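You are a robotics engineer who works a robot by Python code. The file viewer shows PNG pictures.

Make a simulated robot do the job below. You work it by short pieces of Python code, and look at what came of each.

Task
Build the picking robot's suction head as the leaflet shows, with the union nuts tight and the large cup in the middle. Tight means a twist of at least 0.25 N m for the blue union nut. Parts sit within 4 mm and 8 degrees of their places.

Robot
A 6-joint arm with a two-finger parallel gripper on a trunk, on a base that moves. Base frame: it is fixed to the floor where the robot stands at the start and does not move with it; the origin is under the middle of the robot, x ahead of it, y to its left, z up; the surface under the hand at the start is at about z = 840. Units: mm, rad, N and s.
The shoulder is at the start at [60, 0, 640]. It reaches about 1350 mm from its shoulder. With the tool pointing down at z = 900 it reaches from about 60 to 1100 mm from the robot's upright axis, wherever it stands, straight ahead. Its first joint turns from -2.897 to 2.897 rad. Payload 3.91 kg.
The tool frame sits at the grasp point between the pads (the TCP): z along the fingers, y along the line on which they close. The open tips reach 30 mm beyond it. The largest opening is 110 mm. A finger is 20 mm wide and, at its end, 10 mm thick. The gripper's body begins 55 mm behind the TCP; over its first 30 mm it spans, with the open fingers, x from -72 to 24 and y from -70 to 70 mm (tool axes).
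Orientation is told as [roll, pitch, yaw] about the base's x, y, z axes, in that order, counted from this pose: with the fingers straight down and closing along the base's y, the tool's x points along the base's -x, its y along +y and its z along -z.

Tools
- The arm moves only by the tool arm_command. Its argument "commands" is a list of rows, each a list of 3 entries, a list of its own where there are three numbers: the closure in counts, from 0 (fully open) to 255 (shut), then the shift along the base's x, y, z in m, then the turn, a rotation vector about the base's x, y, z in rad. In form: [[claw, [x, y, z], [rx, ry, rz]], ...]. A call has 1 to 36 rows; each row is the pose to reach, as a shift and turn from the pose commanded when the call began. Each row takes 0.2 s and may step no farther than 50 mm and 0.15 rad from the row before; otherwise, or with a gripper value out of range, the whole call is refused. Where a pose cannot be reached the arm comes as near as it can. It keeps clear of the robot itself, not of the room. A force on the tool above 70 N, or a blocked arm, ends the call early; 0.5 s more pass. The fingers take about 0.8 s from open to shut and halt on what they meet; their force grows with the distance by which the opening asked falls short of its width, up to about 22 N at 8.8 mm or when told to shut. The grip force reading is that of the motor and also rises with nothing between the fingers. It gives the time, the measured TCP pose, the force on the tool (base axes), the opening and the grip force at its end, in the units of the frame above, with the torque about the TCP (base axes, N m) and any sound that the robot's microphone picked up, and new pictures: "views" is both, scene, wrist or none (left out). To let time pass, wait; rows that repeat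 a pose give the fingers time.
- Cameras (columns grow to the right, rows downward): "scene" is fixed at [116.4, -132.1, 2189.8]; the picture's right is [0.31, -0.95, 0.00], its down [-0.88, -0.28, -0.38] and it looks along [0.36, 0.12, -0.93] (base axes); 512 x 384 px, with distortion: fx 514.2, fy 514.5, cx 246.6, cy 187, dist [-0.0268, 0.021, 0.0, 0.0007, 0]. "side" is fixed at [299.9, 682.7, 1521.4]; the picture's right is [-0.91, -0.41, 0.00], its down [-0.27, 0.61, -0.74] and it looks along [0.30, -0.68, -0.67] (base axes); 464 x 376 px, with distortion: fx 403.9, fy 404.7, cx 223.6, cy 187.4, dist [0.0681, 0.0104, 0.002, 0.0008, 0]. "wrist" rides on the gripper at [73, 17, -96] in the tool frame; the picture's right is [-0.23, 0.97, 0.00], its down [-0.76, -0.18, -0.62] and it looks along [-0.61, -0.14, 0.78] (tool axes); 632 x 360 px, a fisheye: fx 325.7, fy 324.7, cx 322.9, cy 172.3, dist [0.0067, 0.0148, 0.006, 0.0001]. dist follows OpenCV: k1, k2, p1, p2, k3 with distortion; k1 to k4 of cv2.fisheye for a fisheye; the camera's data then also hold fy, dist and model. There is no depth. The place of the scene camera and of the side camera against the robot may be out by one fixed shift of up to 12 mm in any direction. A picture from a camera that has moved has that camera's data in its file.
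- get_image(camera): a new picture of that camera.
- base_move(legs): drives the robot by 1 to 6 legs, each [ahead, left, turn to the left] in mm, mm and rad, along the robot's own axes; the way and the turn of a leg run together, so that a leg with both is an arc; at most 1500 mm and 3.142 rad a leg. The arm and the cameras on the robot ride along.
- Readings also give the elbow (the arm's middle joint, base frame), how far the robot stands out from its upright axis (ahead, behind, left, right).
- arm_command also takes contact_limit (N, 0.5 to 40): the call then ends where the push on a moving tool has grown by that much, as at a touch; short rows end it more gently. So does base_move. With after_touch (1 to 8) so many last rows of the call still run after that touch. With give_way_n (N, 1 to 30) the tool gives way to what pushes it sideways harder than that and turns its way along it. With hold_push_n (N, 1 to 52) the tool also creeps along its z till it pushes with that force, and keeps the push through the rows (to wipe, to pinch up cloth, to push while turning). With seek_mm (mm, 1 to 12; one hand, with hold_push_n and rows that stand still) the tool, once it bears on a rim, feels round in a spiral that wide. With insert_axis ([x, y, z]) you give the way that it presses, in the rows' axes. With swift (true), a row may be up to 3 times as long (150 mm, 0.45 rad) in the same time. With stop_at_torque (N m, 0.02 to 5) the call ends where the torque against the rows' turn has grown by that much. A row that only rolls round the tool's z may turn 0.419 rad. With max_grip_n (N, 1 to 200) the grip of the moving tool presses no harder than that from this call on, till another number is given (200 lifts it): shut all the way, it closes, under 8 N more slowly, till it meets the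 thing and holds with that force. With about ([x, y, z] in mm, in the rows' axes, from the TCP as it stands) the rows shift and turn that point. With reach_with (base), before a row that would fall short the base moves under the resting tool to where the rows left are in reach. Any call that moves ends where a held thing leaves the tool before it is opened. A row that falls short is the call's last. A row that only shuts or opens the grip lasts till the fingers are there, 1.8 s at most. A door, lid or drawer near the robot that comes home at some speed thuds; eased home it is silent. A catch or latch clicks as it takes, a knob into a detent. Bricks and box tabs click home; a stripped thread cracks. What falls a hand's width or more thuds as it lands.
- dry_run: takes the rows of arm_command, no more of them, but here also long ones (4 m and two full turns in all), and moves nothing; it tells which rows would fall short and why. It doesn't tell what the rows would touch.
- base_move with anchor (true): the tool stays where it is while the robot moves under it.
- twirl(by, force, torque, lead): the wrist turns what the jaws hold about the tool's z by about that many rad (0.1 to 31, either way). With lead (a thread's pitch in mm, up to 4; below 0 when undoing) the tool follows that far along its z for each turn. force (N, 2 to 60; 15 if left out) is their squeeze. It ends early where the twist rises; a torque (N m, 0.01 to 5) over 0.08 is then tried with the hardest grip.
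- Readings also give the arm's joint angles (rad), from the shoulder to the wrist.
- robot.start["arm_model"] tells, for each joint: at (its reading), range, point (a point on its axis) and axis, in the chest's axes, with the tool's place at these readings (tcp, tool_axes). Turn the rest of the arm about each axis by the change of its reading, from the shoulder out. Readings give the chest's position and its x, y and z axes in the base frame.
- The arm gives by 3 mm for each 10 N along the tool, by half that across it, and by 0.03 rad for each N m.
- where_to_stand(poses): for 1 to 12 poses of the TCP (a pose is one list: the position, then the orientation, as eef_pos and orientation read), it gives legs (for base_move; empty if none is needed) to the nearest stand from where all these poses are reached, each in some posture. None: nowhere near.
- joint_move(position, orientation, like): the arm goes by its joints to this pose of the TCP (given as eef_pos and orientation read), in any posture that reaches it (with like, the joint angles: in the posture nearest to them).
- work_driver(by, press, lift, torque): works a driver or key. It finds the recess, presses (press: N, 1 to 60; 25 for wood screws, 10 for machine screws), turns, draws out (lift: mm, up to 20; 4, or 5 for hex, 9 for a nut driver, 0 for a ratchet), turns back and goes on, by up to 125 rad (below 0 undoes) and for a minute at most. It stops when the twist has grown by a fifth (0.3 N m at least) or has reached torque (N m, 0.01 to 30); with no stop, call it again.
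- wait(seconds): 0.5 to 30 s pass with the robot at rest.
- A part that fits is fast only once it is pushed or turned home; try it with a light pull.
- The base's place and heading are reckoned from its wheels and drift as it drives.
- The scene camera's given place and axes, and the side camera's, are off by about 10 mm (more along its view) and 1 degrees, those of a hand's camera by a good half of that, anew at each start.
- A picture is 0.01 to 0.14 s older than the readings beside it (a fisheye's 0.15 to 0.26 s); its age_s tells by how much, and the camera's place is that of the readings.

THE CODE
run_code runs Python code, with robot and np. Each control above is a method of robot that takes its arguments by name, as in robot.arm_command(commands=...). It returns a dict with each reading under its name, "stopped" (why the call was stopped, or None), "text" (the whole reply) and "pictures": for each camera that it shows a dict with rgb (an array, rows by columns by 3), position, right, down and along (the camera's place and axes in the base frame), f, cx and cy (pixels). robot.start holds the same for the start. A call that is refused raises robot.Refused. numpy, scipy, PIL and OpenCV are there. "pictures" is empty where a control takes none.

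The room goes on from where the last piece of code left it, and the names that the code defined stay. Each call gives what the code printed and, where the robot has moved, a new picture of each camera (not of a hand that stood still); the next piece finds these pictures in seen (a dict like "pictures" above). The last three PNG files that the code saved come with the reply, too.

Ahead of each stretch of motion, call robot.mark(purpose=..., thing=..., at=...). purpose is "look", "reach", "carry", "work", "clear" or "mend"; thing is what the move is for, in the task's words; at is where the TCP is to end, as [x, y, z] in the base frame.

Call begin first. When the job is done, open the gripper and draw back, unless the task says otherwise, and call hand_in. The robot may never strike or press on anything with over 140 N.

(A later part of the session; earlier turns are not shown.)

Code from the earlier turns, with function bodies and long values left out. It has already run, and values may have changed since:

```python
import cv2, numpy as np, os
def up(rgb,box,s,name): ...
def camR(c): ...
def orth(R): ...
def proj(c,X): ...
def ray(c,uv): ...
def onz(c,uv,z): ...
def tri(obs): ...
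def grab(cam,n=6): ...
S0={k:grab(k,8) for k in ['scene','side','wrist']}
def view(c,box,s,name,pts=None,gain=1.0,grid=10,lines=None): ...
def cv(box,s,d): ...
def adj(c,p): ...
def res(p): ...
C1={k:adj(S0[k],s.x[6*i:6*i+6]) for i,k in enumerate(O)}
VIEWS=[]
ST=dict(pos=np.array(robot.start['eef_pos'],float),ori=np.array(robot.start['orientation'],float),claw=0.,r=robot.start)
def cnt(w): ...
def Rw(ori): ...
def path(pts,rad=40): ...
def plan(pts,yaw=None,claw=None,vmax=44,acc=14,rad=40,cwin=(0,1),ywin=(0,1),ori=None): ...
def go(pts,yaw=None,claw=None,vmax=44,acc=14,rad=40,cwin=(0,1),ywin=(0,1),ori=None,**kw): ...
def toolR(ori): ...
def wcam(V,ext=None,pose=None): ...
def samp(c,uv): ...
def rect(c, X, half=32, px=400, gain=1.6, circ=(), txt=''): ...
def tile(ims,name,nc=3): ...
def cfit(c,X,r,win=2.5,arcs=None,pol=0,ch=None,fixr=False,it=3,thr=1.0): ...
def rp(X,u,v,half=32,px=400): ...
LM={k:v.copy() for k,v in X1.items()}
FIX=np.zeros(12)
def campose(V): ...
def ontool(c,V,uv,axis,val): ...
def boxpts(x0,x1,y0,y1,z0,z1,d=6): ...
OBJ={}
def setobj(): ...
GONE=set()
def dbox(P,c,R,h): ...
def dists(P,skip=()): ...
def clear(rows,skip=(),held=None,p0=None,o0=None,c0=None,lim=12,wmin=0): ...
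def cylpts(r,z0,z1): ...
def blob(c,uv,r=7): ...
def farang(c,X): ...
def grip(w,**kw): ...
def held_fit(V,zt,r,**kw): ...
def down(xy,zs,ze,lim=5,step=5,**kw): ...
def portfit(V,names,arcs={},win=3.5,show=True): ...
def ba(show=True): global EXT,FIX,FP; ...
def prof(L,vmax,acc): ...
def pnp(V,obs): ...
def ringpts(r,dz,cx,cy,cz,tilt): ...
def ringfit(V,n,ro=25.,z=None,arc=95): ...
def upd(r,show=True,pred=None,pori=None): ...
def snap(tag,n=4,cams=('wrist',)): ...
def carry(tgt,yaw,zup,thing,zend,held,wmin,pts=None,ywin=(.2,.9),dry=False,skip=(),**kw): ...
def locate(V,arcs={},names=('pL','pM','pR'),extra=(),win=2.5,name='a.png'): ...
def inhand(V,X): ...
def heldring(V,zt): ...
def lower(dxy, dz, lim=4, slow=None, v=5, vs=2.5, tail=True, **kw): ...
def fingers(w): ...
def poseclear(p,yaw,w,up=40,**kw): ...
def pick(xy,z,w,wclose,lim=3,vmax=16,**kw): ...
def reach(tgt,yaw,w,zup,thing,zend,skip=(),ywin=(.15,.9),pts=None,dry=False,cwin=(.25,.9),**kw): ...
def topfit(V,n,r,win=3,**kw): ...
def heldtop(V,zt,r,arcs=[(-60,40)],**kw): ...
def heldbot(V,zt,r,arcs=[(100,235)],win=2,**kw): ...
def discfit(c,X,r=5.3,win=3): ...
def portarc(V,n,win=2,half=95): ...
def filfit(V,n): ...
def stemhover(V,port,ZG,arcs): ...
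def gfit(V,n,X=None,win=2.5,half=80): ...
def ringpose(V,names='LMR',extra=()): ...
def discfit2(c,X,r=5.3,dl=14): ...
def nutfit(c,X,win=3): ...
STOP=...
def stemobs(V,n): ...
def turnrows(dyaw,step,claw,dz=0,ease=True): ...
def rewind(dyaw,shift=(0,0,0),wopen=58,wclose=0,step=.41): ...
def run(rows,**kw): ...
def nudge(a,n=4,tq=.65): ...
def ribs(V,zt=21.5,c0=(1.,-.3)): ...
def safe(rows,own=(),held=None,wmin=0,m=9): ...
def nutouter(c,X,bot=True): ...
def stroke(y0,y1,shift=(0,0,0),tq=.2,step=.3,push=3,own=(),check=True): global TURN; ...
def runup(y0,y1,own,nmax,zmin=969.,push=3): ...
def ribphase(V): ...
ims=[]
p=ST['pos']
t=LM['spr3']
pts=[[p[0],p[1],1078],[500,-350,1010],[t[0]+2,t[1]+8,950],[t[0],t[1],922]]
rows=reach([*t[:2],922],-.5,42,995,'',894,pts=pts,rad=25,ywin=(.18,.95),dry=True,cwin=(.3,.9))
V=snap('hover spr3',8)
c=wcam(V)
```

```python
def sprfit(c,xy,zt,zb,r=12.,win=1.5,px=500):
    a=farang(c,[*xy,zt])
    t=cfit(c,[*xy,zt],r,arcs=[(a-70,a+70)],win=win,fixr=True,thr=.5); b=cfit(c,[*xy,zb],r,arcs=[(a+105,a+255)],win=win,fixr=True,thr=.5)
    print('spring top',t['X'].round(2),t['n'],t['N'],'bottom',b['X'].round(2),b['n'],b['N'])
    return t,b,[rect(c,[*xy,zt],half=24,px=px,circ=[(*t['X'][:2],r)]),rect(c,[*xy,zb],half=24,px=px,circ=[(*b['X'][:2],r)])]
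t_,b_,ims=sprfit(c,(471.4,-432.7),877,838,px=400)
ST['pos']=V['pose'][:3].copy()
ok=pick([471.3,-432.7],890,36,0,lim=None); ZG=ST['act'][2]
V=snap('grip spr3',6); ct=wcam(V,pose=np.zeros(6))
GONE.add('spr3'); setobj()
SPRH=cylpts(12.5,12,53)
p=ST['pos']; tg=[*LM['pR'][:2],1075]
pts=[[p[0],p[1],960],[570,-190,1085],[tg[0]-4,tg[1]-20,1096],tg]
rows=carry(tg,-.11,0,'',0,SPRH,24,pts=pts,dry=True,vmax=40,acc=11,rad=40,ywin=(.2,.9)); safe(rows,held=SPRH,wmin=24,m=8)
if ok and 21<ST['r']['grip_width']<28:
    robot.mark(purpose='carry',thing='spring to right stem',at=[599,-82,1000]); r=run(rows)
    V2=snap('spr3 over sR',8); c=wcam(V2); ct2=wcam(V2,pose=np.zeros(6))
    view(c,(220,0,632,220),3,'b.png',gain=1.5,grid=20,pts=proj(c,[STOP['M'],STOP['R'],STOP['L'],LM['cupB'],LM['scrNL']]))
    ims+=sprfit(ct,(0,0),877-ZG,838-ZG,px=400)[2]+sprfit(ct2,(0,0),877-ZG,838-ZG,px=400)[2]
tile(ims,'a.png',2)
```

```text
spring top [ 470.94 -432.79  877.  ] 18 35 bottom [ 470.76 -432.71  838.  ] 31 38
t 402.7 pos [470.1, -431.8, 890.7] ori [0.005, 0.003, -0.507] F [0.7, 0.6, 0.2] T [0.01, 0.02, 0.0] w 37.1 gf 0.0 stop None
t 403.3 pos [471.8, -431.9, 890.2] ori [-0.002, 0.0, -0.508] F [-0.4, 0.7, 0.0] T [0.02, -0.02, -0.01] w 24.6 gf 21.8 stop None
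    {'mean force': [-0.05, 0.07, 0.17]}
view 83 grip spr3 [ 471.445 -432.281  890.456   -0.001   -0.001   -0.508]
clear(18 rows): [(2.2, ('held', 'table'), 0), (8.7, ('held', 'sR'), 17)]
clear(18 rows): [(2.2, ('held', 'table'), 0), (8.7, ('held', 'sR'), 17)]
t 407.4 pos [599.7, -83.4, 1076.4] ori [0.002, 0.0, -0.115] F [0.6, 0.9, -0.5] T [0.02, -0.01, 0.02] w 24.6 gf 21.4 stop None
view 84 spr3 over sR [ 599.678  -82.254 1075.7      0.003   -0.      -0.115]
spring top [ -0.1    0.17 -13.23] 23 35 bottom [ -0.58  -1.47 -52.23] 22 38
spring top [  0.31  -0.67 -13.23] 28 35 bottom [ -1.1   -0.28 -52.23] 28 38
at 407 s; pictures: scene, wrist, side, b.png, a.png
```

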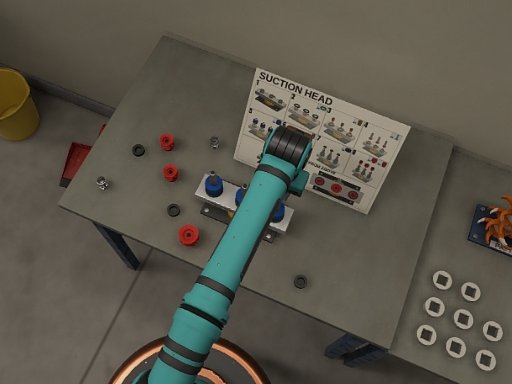

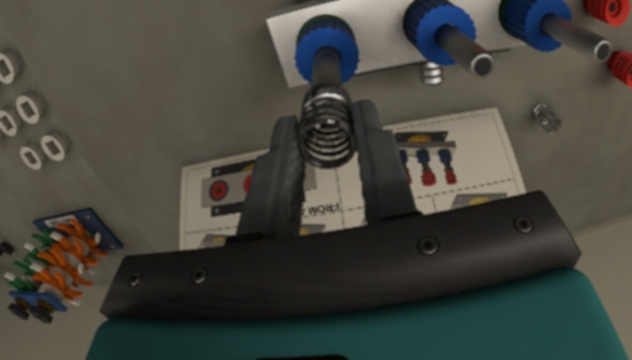

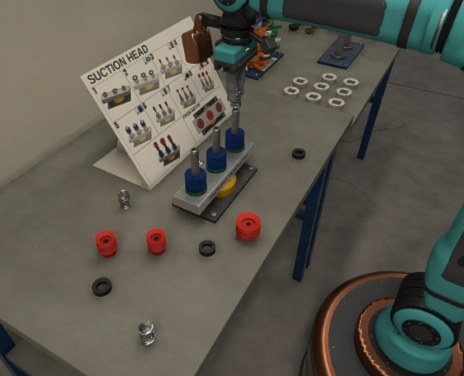

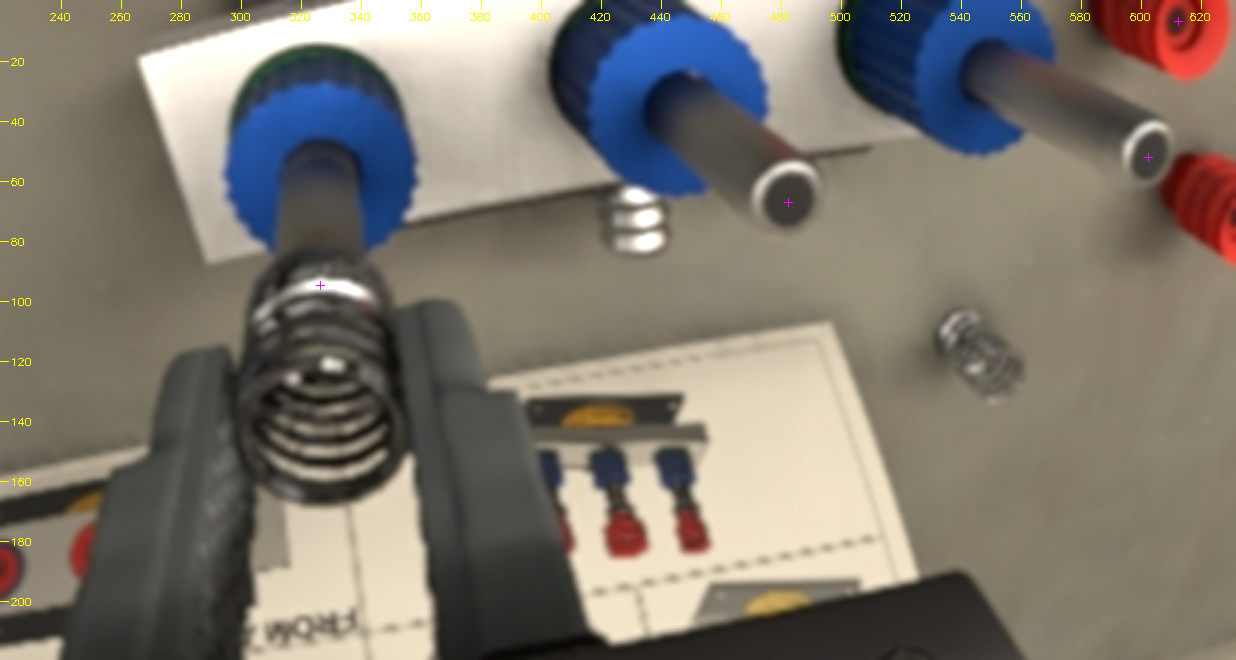

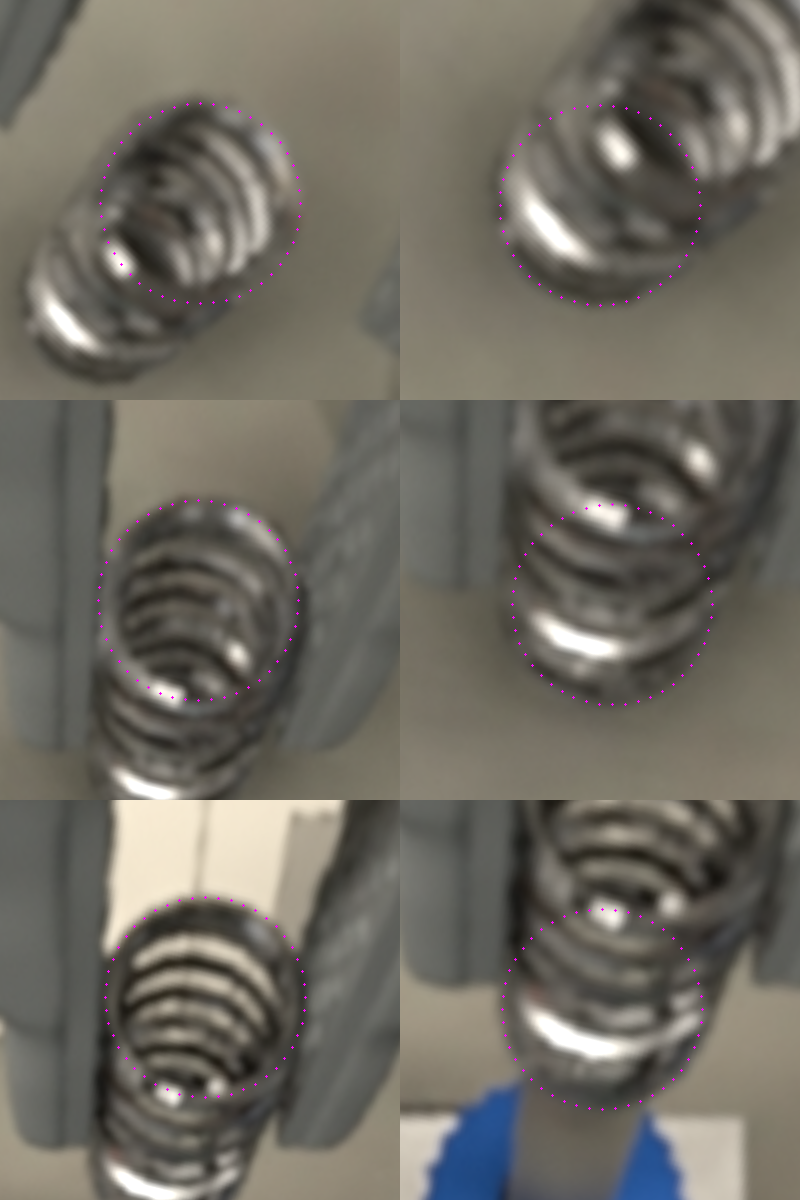

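```python
NZ=947.4
def nutobs(V,n,gap=28):
    c=wcam(V); X=np.r_[LM['p'+n][:2],NZ]; a=farang(c,X)
    far=[(a-100,a-gap-12),(a+gap+12,a+100)]
    o=cfit(c,X,23.,arcs=far+[(a+125,a+235)],win=2,pol=-1,ch=[-.5,.3,.7],thr=.5,it=4)
    print('nut',n,(o['X']-X).round(2),round(o['r'],2),o['n'],o['N']); return (X,o['uv'],.6)
V=V2
ob=[nutobs(V,'R'),nutobs(V,'M'),stemobs(V,'M'),stemobs(V,'L')]
pnp(V,ob); c=wcam(V); STOP['R']=np.r_[LM['pR'][:2],1013.7]
print(inhand(V,STOP['R']))
tile([rect(c,[*LM['p'+n][:2],NZ],circ=[(*LM['p'+n][:2],23),(*LM['p'+n][:2],9)]) for n in'RM']+[rect(c,STOP[n],circ=[(*STOP[n][:2],5.3)],half=16) for n in 'ML'],'a.png',4)
```

```text
nut R [-1.13  0.7   0.  ] 22.07 37 58
nut M [-0.76 -0.12  0.  ] 22.11 35 59
stem M [-0.51  0.15  0.  ] 5.5 86 [-0.11  0.15  0.  ] 4.98 60
stem L [-0.59  0.14  0.  ] 5.42 87 [-0.08  0.45  0.  ] 5.05 60
pose [ 600.169  -82.423 1075.743    0.003   -0.001   -0.114] d [ 0.491 -0.168  0.044 -0.001 -0.001  0.001] res [-0.5  1.3  0.9  0.4  0.1 -0.9 -0.3 -0.4]
[ -1.0593344   -0.43666581 -62.04117078]
at 407 s; pictures: a.png
```

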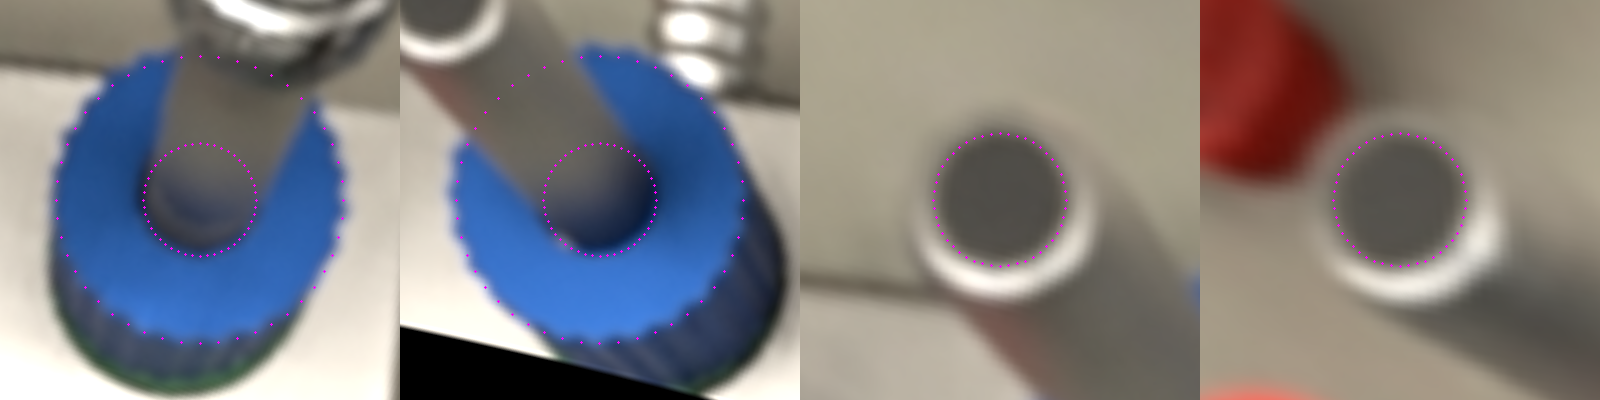

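```python
ST['pos']=V['pose'][:3].copy(); z0=ST['pos'][2]
r=lower([-.3,-.1],z0-999.5,lim=4,slow=(8,14),vs=3)
print('went',z0-ST['act'][2],'spring bottom',ST['act'][2]-(ZG-837))
if ST['act'][2]<1004:
    robot.mark(purpose='clear',thing='spring',at=[599,-82,1000]); grip(42)
V=snap('spr3 released',4,('wrist','side')); c=wcam(V)
view(V['side'],(170,90,270,210),6,'b.png',gain=1.2); view(c,(220,0,520,220),3,'a.png',gain=1.5,grid=20)
```

```text
t 411.8 pos [599.3, -82.3, 1001.5] ori [0.002, 0.0, -0.115] F [0.4, -0.1, 0.9] T [0.02, -0.04, -0.01] w 24.6 gf 22.4 stop stopped in row 18: the force on the tool changed by as much as was asked; the commanded pose now lies on the row's line, as far along as the tool got
went 74.24342825629219 spring bottom 948.2707499999999
t 412.7 pos [599.9, -82.6, 1001.7] ori [0.002, 0.002, -0.115] F [-0.2, 0.3, -0.5] T [0.02, 0.0, 0.02] w 41.6 gf 0.0 stop None
    {'mean force': [-0.19, -0.08, 0.01]}
view 85 spr3 released [ 599.472  -82.561 1001.545    0.003    0.001   -0.115]
at 413 s; pictures: scene, wrist, side, b.png, a.png
```

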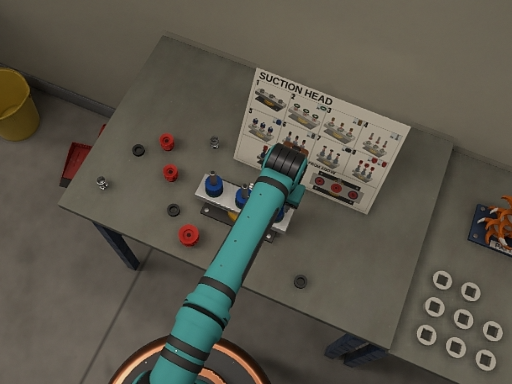

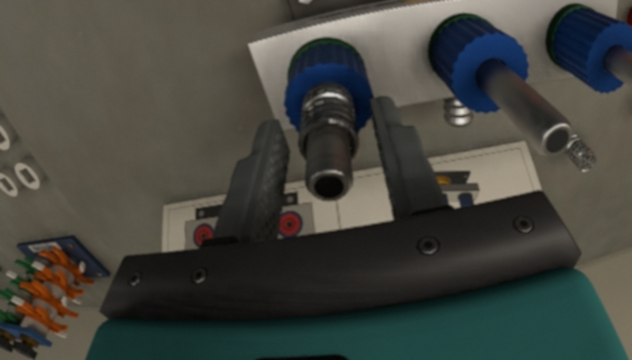

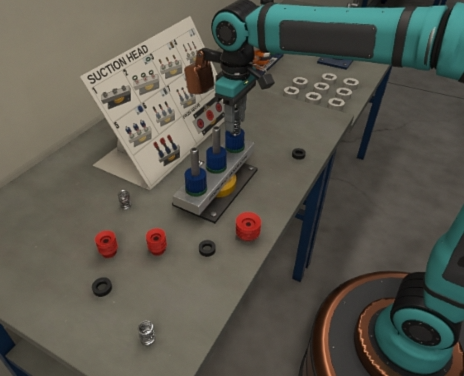

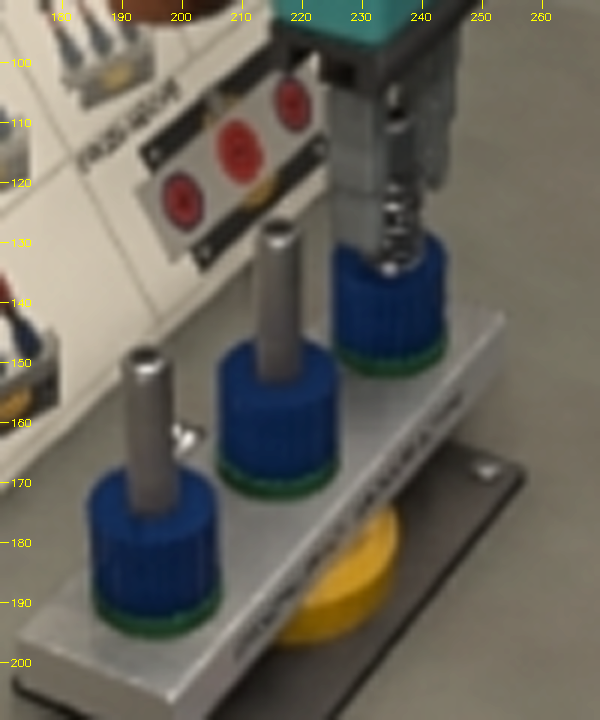

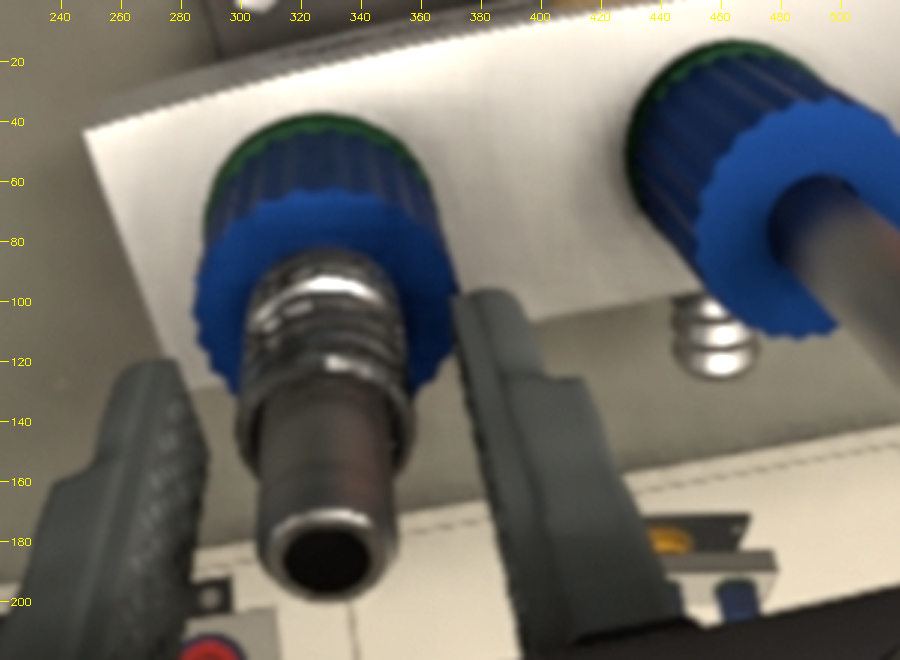

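```python
OBJ['cR']=(*LM['pR'][:2],13,947,988)
LM['spr2']=np.array([779.3,151.8,877.]); setobj()
for y in(0.2,.5,.7,.9): print(y); poseclear([*LM['spr2'][:2],890],y,42,up=60,skip=('table','spr2'),lim=35)
p=ST['pos']; t=LM['spr2']
pts=[[p[0],p[1],1075],[690,150,1045],[t[0]-6,t[1]+8,955],[t[0],t[1],922]]
rows=reach([*t[:2],922],.7,42,995,'',894,pts=pts,rad=22,ywin=(.25,.8),dry=True); safe(rows,own=('nR','sR','cR'))
```

```text
0.2
clear(2 rows): [(6.3, ('body', 'leaflet'), 1), (30.2, ('fing', 'leaflet'), 1)]
0.5
clear(2 rows): [(5.9, ('body', 'leaflet'), 1), (32.7, ('fing', 'leaflet'), 1)]
0.7
clear(2 rows): [(3.5, ('body', 'leaflet'), 1), (34.0, ('fing', 'leaflet'), 1)]
0.9
clear(2 rows): [(11.9, ('body', 'leaflet'), 1)]
clear(20 rows): [(7.7, ('fing', 'cR'), 0), (11.4, ('fing', 'sR'), 3), (11.6, ('fing', 'spr2'), 19)]
clear(20 rows): [(7.7, ('fing', 'cR'), 0), (11.4, ('fing', 'sR'), 3), (11.6, ('fing', 'spr2'), 19), (14.5, ('body', 'leaflet'), 19), (15.7, ('fing', 'sL'), 8), (19.1, ('fing', 'sM'), 5)]
at 413 s; pictures: none, as the robot has not moved
```

```python
best=[]
for y in(1.0,1.1,1.2,1.3):
    L=poseclear([*LM['spr2'][:2],890],y,42,up=60,skip=('table','spr2'),lim=60); best.append((min(l[0] for l in L),y))
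print(best); y=[b for b in best if b[0]>18][0][1]
rows=reach([*t[:2],922],y,42,995,'',894,pts=pts,rad=22,ywin=(.17,.85),dry=True); safe(rows,own=('nR','sR','cR'))
robot.mark(purpose='reach',thing='second spring',at=[779,152,890]); run(rows)
V=snap('hover spr2',8); c=wcam(V)
t_,b_,ims=sprfit(c,LM['spr2'][:2],877,838,r=12.3,win=2); tile(ims,'a.png',2)
```

```text
clear(2 rows): [(17.0, ('body', 'leaflet'), 1), (41.0, ('fing', 'leaflet'), 1), (44.9, ('wrist', 'leaflet'), 1)]
clear(2 rows): [(22.5, ('body', 'leaflet'), 1), (44.1, ('fing', 'leaflet'), 1), (44.8, ('wrist', 'leaflet'), 1), (58.4, ('box', 'cupA'), 1)]
clear(2 rows): [(28.5, ('body', 'leaflet'), 0), (45.4, ('wrist', 'leaflet'), 1), (47.5, ('fing', 'leaflet'), 1), (51.2, ('box', 'cupA'), 1)]
clear(2 rows): [(35.0, ('body', 'leaflet'), 0), (44.8, ('box', 'cupA'), 1), (44.8, ('wrist', 'leaflet'), 1), (51.1, ('fing', 'leaflet'), 1), (56.7, ('cam', 'leaflet'), 1)]
[(17.0, 1.0), (22.5, 1.1), (28.5, 1.2), (35.0, 1.3)]
clear(23 rows): [(7.7, ('fing', 'cR'), 0), (10.6, ('fing', 'sR'), 3), (11.6, ('fing', 'spr2'), 22)]
clear(23 rows): [(7.7, ('fing', 'cR'), 0), (10.6, ('fing', 'sR'), 3), (11.6, ('fing', 'spr2'), 22), (12.2, ('fing', 'sL'), 10), (18.6, ('fing', 'sM'), 7)]
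t 418.2 pos [778.9, 151.7, 921.5] ori [0.004, 0.005, 1.103] F [0.1, 0.6, 0.8] T [0.0, 0.01, 0.0] w 41.6 gf 0.1 stop None
view 86 hover spr2 [779.096 151.722 921.399   0.004   0.005   1.104]
spring top [777.95 150.38 877.  ] 23 35 bottom [779.03 154.28 838.  ] 20 38
at 418 s; pictures: scene, wrist, side, a.png
```

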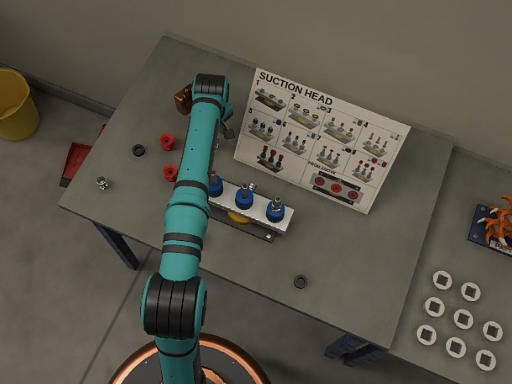

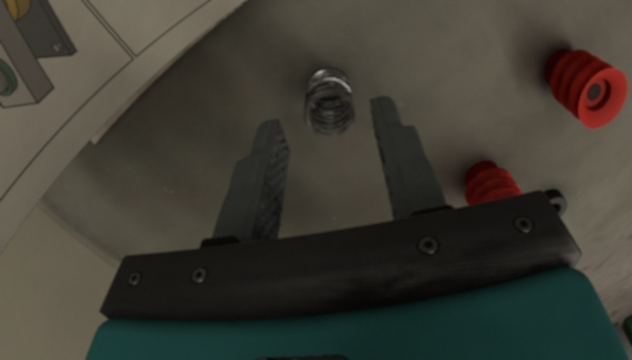

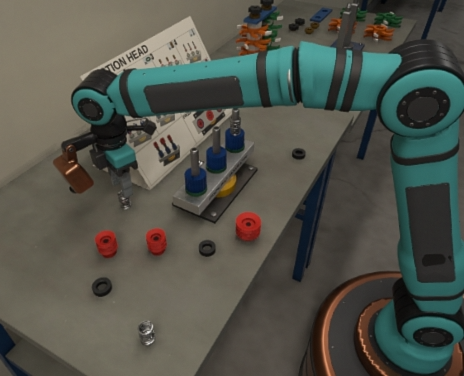

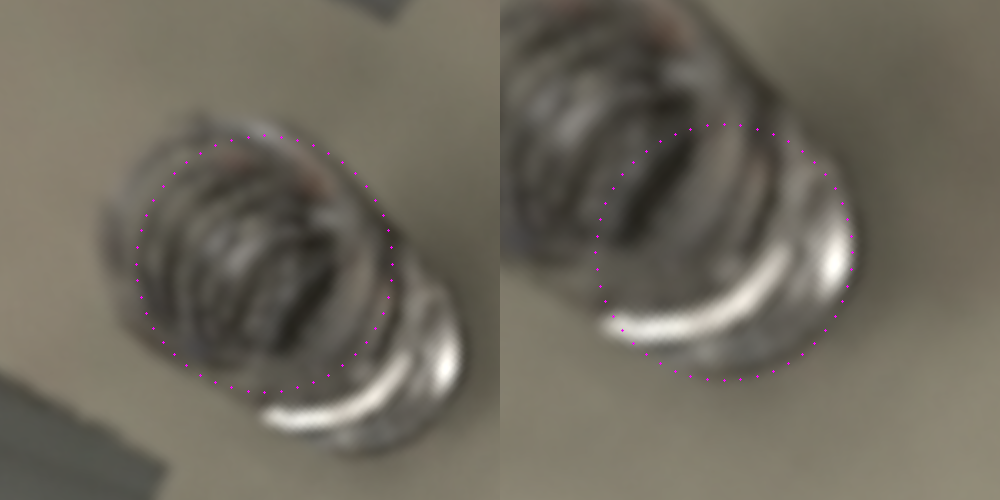

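```python
ST['pos']=V['pose'][:3].copy(); ST['ori']=np.array([.002,.003,1.103])
ok=pick([779.4,154.0],890,36,0,lim=None); ZG=ST['act'][2]
GONE.add('spr2'); setobj()
p=ST['pos']; tg=[LM['pM'][0],LM['pM'][1],1075]
pts=[[p[0]-2,p[1]+2,955],[700,95,1075],[tg[0]+18,tg[1]+10,1096],tg]
rows=carry(tg,-.11,0,'',0,SPRH,24,pts=pts,dry=True,vmax=40,acc=11,rad=40,ywin=(.3,.93)); safe(rows,held=SPRH,wmin=24,m=8)
if ok and 21<ST['r']['grip_width']<28:
    robot.mark(purpose='carry',thing='spring to middle stem',at=[609,7,1000]); r=run(rows)
    V=snap('spr2 over sM',8); c=wcam(V); ct2=wcam(V,pose=np.zeros(6))
    if not r['stopped']:
        pnp(V,[stemobs(V,'R'),stemobs(V,'L')]); c=wcam(V); print('stem in hand',inhand(V,STOP['M']))
        t_,b_,ims=sprfit(ct2,(0,-.3),877-ZG,838-ZG,r=12.3,px=400)
        tile(ims+[rect(c,[*LM['pM'][:2],NZ],circ=[(*LM['pM'][:2],23.3),(*LM['pM'][:2],9)])],'a.png',3)
```

```text
t 419.5 pos [778.7, 153.9, 891.0] ori [-0.004, 0.001, 1.103] F [-0.5, 0.2, -0.5] T [0.01, 0.0, -0.02] w 36.6 gf 0.0 stop None
t 420.0 pos [779.1, 152.7, 891.4] ori [0.003, -0.005, 1.103] F [-0.5, 0.6, 0.2] T [-0.07, -0.01, 0.04] w 25.1 gf 22.1 stop None
    {'mean force': [-0.19, -0.07, 0.28]}
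clear(25 rows): [(1.7, ('held', 'table'), 0), (8.7, ('held', 'sM'), 24)]
clear(25 rows): [(1.7, ('held', 'table'), 0), (8.7, ('held', 'sM'), 24)]
t 425.2 pos [609.8, 5.0, 1073.8] ori [-0.001, -0.002, -0.11] F [0.3, -0.5, -0.1] T [0.0, 0.01, 0.02] w 25.1 gf 21.9 stop None
view 87 spr2 over sM [ 609.611    5.922 1074.357    0.      -0.002   -0.109]
stem R [-0.27 -0.89  0.  ] 5.31 90 [ 0.04 -1.18  0.  ] 4.99 60
stem L [-1.13 -0.88  0.  ] 5.48 90 [-0.7 -0.9  0. ] 5.02 60
pose [ 609.997    6.804 1074.256    0.001   -0.002   -0.11 ] d [ 0.386  0.882 -0.101  0.001 -0.    -0.001] res [-0.1 -0.7  0.1  0.6]
stem in hand [ -1.04548926  -0.09733631 -60.55379342]
spring top [ -0.9    0.6  -13.72] 18 35 bottom [  1.54  -1.42 -52.72] 13 38
at 425 s; pictures: scene, wrist, side, a.png
```

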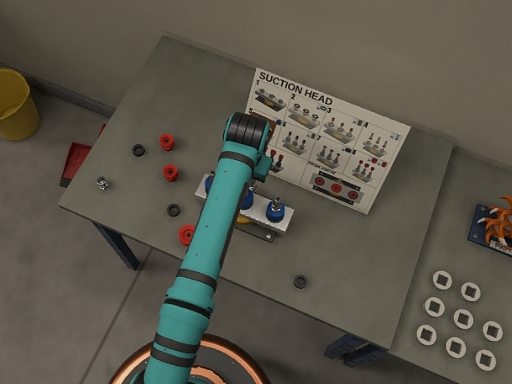

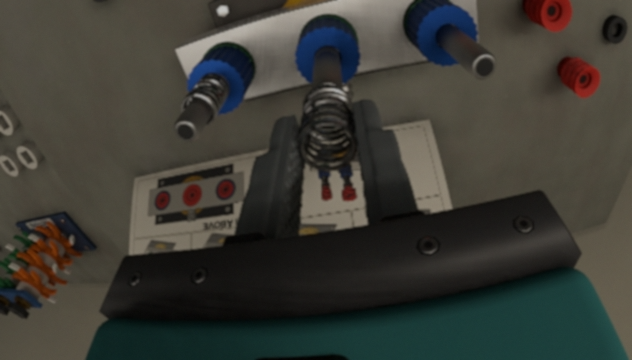

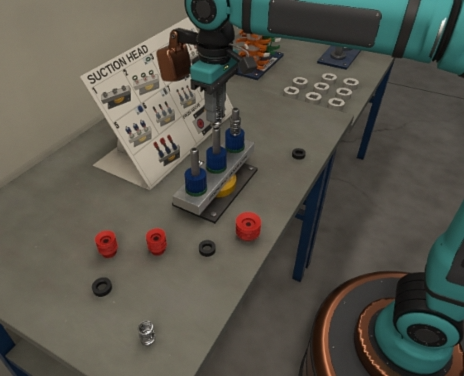

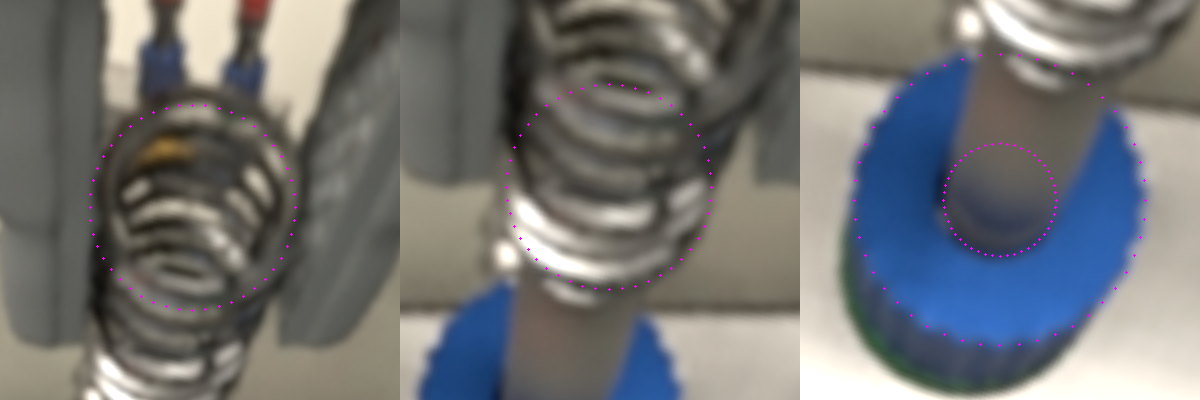

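```python
ST['pos']=V['pose'][:3].copy(); z0=ST['pos'][2]
r=lower([-1.3,.1],z0-1000,lim=4,slow=(6,12),vs=3)
print('went',z0-ST['act'][2],'spring bottom',ST['act'][2]-(ZG-837))
if ST['act'][2]<1005:
    robot.mark(purpose='clear',thing='spring',at=[609,7,1001]); grip(42)
V=snap('spr2 released',4,('wrist','side')); c=wcam(V)
view(c,(100,0,600,240),2,'a.png',gain=1.5,grid=20)
```

```text
t 429.0 pos [608.2, 6.5, 1001.3] ori [-0.001, -0.002, -0.109] F [-0.6, 0.2, 1.5] T [0.01, 0.04, 0.05] w 25.1 gf 22.2 stop None
went 73.80059225693617 spring bottom 946.7375
t 429.5 pos [608.3, 5.4, 1000.9] ori [0.001, 0.0, -0.109] F [0.9, -1.0, 0.1] T [-0.02, 0.0, 0.0] w 41.9 gf 0.0 stop None
    {'mean force': [0.28, 0.49, 1.01]}
view 88 spr2 released [ 608.48     5.844 1000.463    0.001   -0.      -0.108]
at 430 s; pictures: scene, wrist, side, a.png
```

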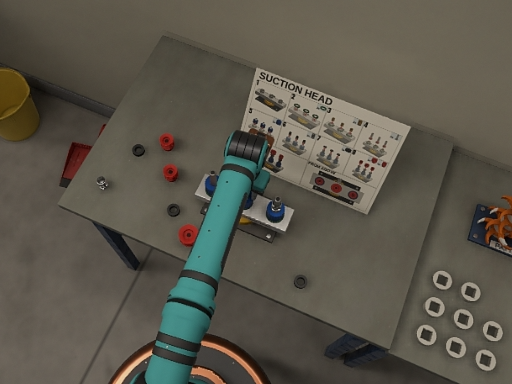

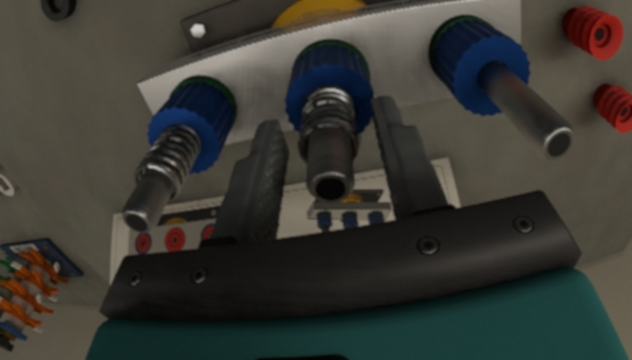

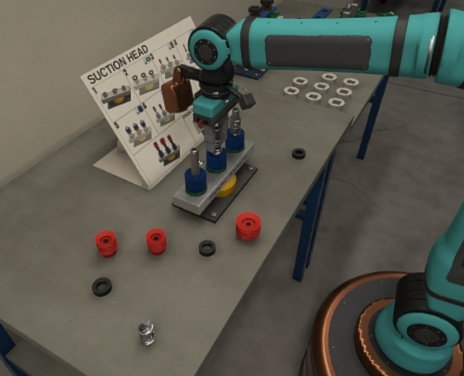

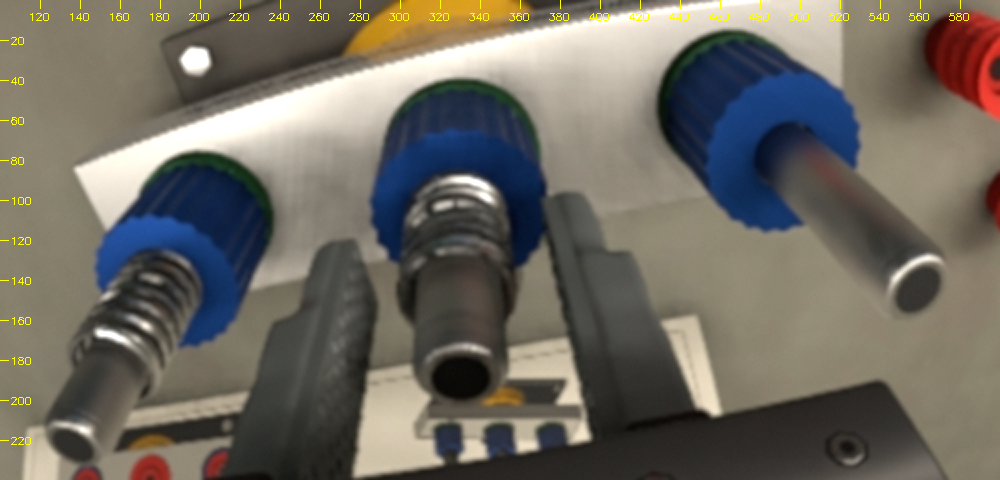

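```python
OBJ['cM']=(*LM['pM'][:2],13,947,988)
LM['spr1']=np.array([556.5,416.5,877.]); setobj()
p=ST['pos']; t=LM['spr1']
pts=[[p[0],p[1],1078],[590,180,1065],[t[0]+2,t[1]-12,952],[t[0],t[1],922]]
rows=reach([*t[:2],922],0.,42,995,'',894,pts=pts,rad=25,ywin=(.25,.85),dry=True); safe(rows,own=('nM','sM','cM'))
robot.mark(purpose='reach',thing='third spring',at=[556,416,890]); run(rows)
V=snap('hover spr1',8); c=wcam(V)
t_,b_,ims=sprfit(c,LM['spr1'][:2],877,838,r=12.3,win=2); tile(ims,'a.png',2)
```

```text
clear(17 rows): [(7.4, ('fing', 'cM'), 0), (11.3, ('fing', 'sM'), 2), (11.6, ('fing', 'spr1'), 16)]
clear(17 rows): [(7.4, ('fing', 'cM'), 0), (11.3, ('fing', 'sM'), 2), (11.6, ('fing', 'spr1'), 16)]
t 433.1 pos [555.3, 416.6, 921.1] ori [0.0, -0.001, -0.002] F [-1.3, 0.3, 0.9] T [-0.02, 0.0, 0.06] w 41.9 gf 0.0 stop None
view 89 hover spr1 [556.254 416.729 921.343   0.     -0.001  -0.002]
spring top [555.77 416.56 877.  ] 30 35 bottom [557.85 416.54 838.  ] 28 38
at 433 s; pictures: scene, wrist, side, a.png
```

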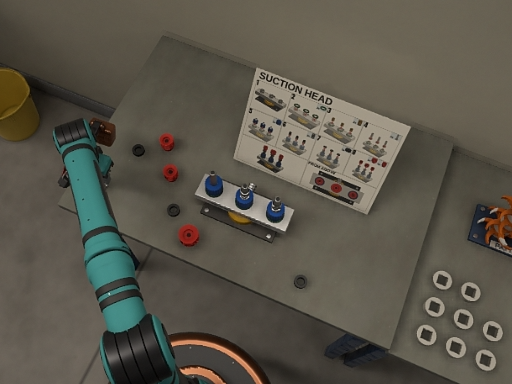

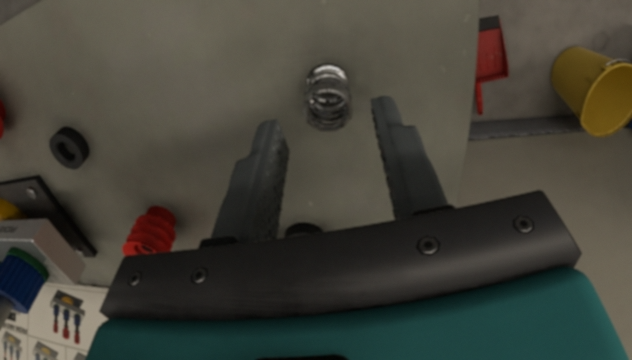

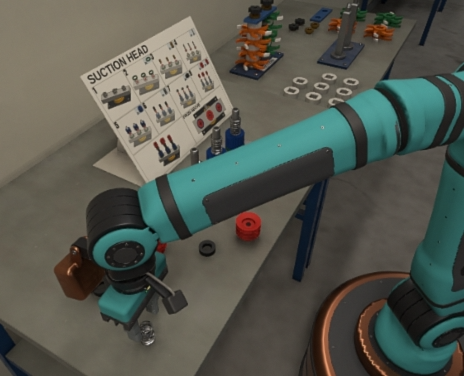

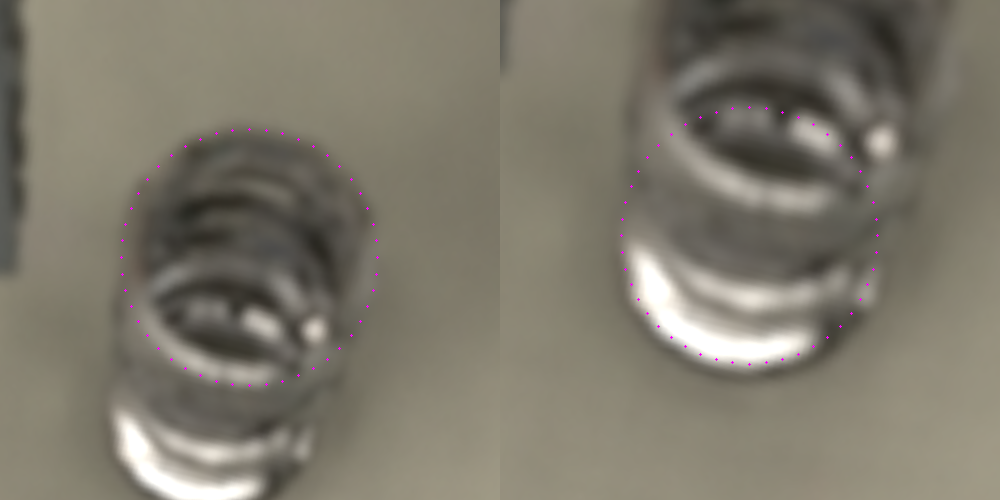

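```python
ST['pos']=V['pose'][:3].copy()
ok=pick([556.2,416.55],890,36,0,lim=None); ZG=ST['act'][2]
GONE.add('spr1'); setobj()
p=ST['pos']; tg=[LM['pL'][0]-.3,LM['pL'][1],1075]
pts=[[p[0],p[1],960],[595,200,1085],[tg[0]-4,tg[1]+20,1096],tg]
rows=carry(tg,-.11,0,'',0,SPRH,24,pts=pts,dry=True,vmax=40,acc=11,rad=40,ywin=(.3,.93)); safe(rows,held=SPRH,wmin=24,m=8)
if ok and 21<ST['r']['grip_width']<28:
    robot.mark(purpose='carry',thing='spring to left stem',at=[619,96,1000]); r=run(rows)
    V=snap('spr1 over sL',8); c=wcam(V); ct2=wcam(V,pose=np.zeros(6))
    if not r['stopped']:
        pnp(V,[stemobs(V,'R'),stemobs(V,'M')]); c=wcam(V); print('stem in hand',inhand(V,STOP['L']))
        t_,b_,ims=sprfit(ct2,(0,-.3),877-ZG,838-ZG,r=12.3,px=400)
        tile(ims+[rect(c,[*LM['pL'][:2],NZ],circ=[(*LM['pL'][:2],23.3),(*LM['pL'][:2],9)])],'a.png',3)
```

```text
t 434.7 pos [554.6, 417.0, 890.7] ori [-0.001, 0.002, -0.004] F [0.0, -0.1, 0.2] T [0.03, -0.02, 0.01] w 36.2 gf 0.1 stop None
t 435.3 pos [554.6, 416.5, 891.1] ori [-0.001, -0.007, -0.001] F [-0.1, 0.4, -0.8] T [-0.01, 0.03, 0.0] w 24.9 gf 22.4 stop None
    {'mean force': [0.44, 0.24, -0.26]}
clear(16 rows): [(2.7, ('held', 'table'), 0), (8.6, ('held', 'sL'), 15)]
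clear(16 rows): [(2.7, ('held', 'table'), 0), (8.6, ('held', 'sL'), 15)]
t 438.8 pos [618.5, 96.5, 1074.5] ori [-0.001, 0.002, -0.108] F [0.1, 0.4, 0.0] T [-0.02, -0.02, -0.03] w 24.9 gf 22.2 stop None
view 90 spr1 over sL [ 619.077   96.249 1074.634    0.001    0.002   -0.108]
stem R [-0.16 -0.27  0.  ] 5.53 78 [ 0.   -0.39  0.  ] 4.98 53
stem M [-0.93 -0.32  0.  ] 5.28 89 [-0.65 -0.6   0.  ] 4.91 60
pose [ 619.447   96.928 1074.819    0.001    0.002   -0.109] d [ 0.369  0.679  0.185  0.    -0.    -0.001] res [-0.5 -0.5  0.4  0.5]
stem in hand [ -0.34615929  -0.74620906 -61.11900155]
spring top [ -1.22  -1.3  -13.54] 18 35 bottom [  0.26  -1.23 -52.54] 14 38
at 439 s; pictures: scene, wrist, side, a.png
```

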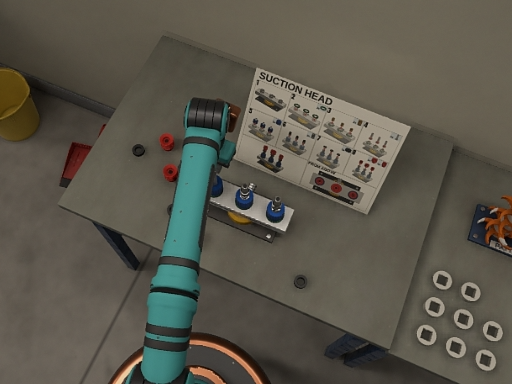

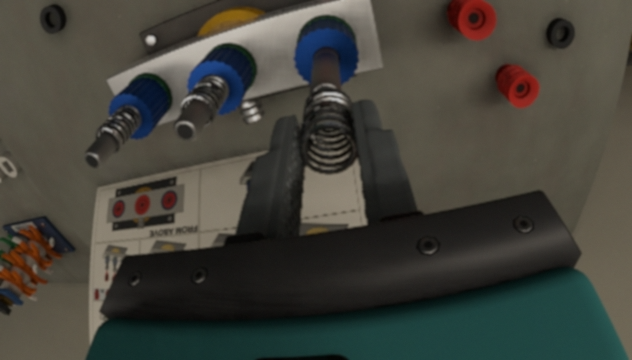

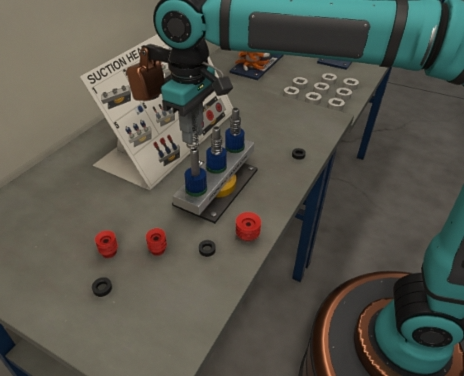

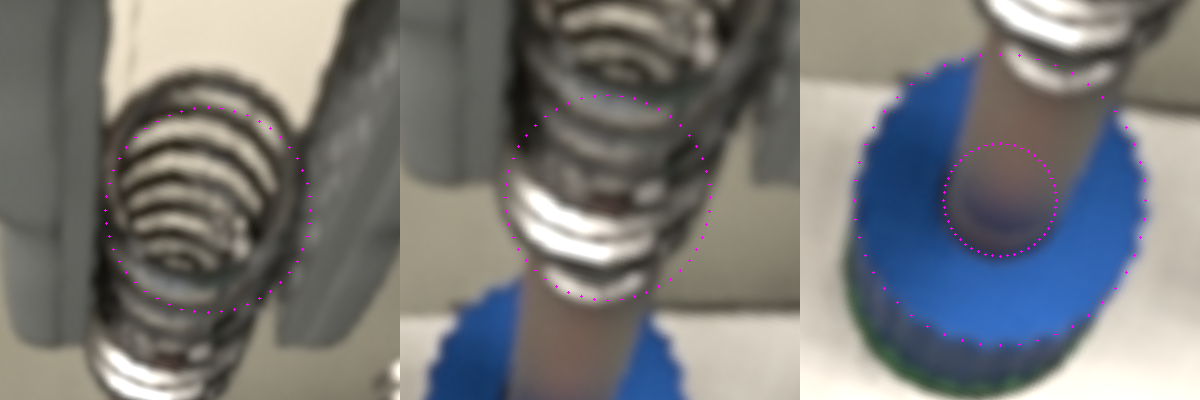

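```python
t_,b_,ims=sprfit(ct2,(3.2,-.3),877-ZG,838-ZG,r=12.3,px=400,win=.8); tile(ims,'b.png',2)
ST['pos']=V['pose'][:3].copy(); z0=ST['pos'][2]
r=lower([-3.3,-.4],z0-1000,lim=4,slow=(6,12),vs=3)
print('went',z0-ST['act'][2],'spring bottom',ST['act'][2]-(ZG-837))
if ST['act'][2]<1005:
    robot.mark(purpose='clear',thing='spring',at=[616,96,1001]); grip(42)
V=snap('spr1 released',4,('wrist','side')); c=wcam(V)
view(c,(0,0,500,260),2,'a.png',gain=1.5,grid=20)
```

```text
spring top [  3.25  -0.52 -13.54] 31 35 bottom [  2.04  -0.33 -52.54] 24 38
t 442.7 pos [615.4, 97.3, 1000.2] ori [-0.001, 0.0, -0.108] F [0.3, -0.4, 3.7] T [-0.05, 0.06, -0.02] w 24.9 gf 22.1 stop None
went 74.61887576944741 spring bottom 946.65575
t 443.3 pos [615.4, 94.8, 999.8] ori [-0.002, 0.002, -0.108] F [-0.7, 0.0, 0.4] T [0.01, -0.03, 0.01] w 41.8 gf 0.0 stop None
    {'mean force': [0.05, 0.03, 1.28]}
view 91 spr1 released [615.29   95.687 999.558  -0.001   0.001  -0.109]
at 443 s; pictures: scene, wrist, side, b.png, a.png
```

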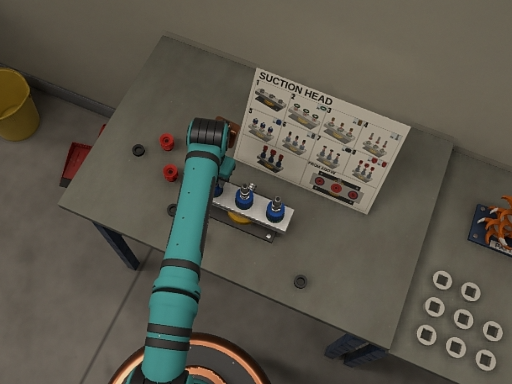

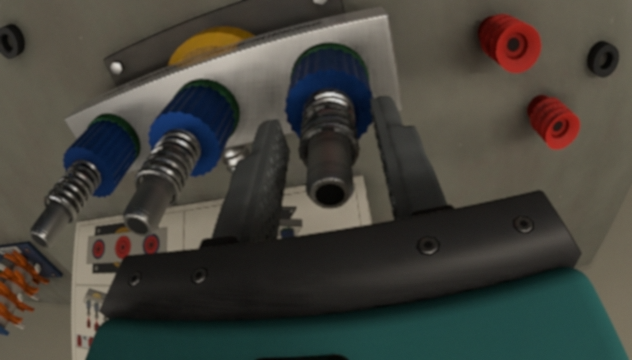

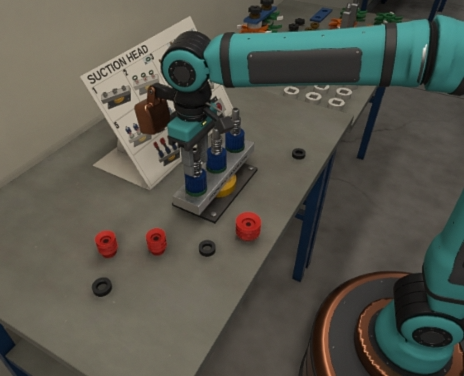

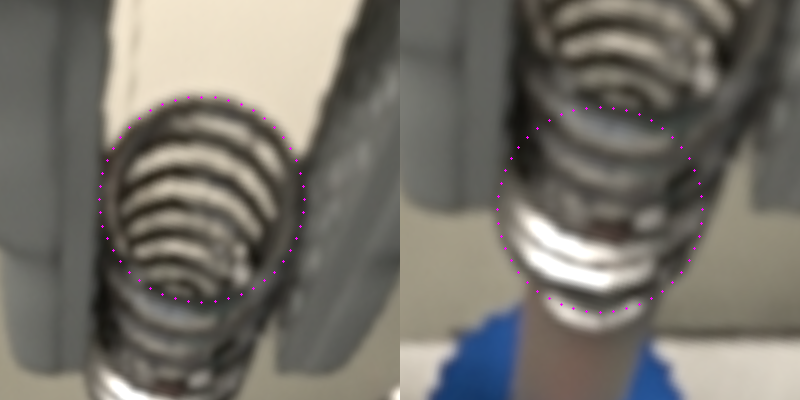

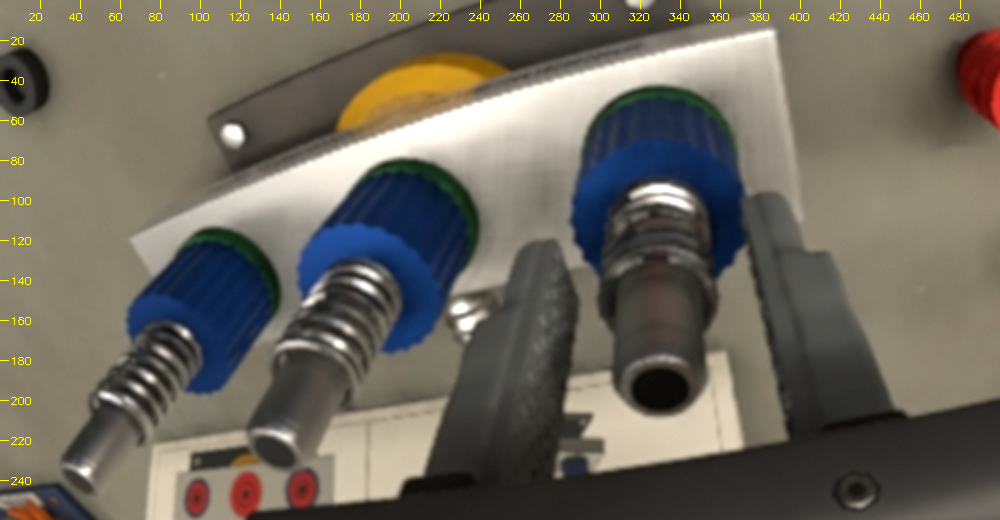

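```python
OBJ['cL']=(*LM['pL'][:2],13,947,988)
ST['pos']=np.array([615.4,95.8,999.6]); ST['loaded']=False
p=ST['pos']; t=LM['blk1']
pts=[[p[0],p[1],1072],[t[0]-20,t[1]-60,985],[t[0],t[1]-3,930],[t[0],t[1],903]]
rows=reach([*t[:2],903],0.,50,995,'',871,pts=pts,rad=20,ywin=(.25,.85),dry=True); safe(rows,own=('nL','sL','cL'))
robot.mark(purpose='reach',thing='black ring',at=[693,362,871]); run(rows)
V=snap('hover blk1',8); c=wcam(V)
def blkfit(c,X,arcs=None,win=3):
    a=farang(c,X)
    o=cfit(c,X,17.6,arcs=[(a-95,a+95)] if arcs is None else arcs,win=win,pol=1,it=4,fixr=True); o=cfit(c,o['X'],17.6,arcs=[(a-95,a+95)] if arcs is None else arcs,win=1,pol=1,fixr=arcs is not None)
    print('black ring',o['X'].round(2),round(o['r'],2),o['n'],o['N']); return o
f=blkfit(c,LM['blk1'])
tile([rect(c,LM['blk1'],circ=[(*f['X'][:2],f['r']),(*f['X'][:2],9.6)],half=26,px=500,gain=2.2),rect(c,[*LM['blk1'][:2],837],circ=[(*f['X'][:2],f['r']),(*f['X'][:2],9.6)],half=26,px=500,gain=2.2)],'a.png',2)
```

```text
clear(14 rows): [(7.1, ('fing', 'cL'), 0), (8.3, ('fing', 'sL'), 3)]
clear(14 rows): [(7.1, ('fing', 'cL'), 0), (8.3, ('fing', 'sL'), 3)]
t 446.4 pos [693.5, 362.6, 903.6] ori [0.0, -0.002, -0.001] F [0.4, -0.1, 0.3] T [-0.03, 0.02, 0.0] w 50.6 gf 0.0 stop None
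view 92 hover blk1 [693.176 362.79  902.73   -0.     -0.001   0.   ]
black ring [692.38 362.01 848.38] 17.89 48 48
at 446 s; pictures: scene, wrist, side, a.png
```

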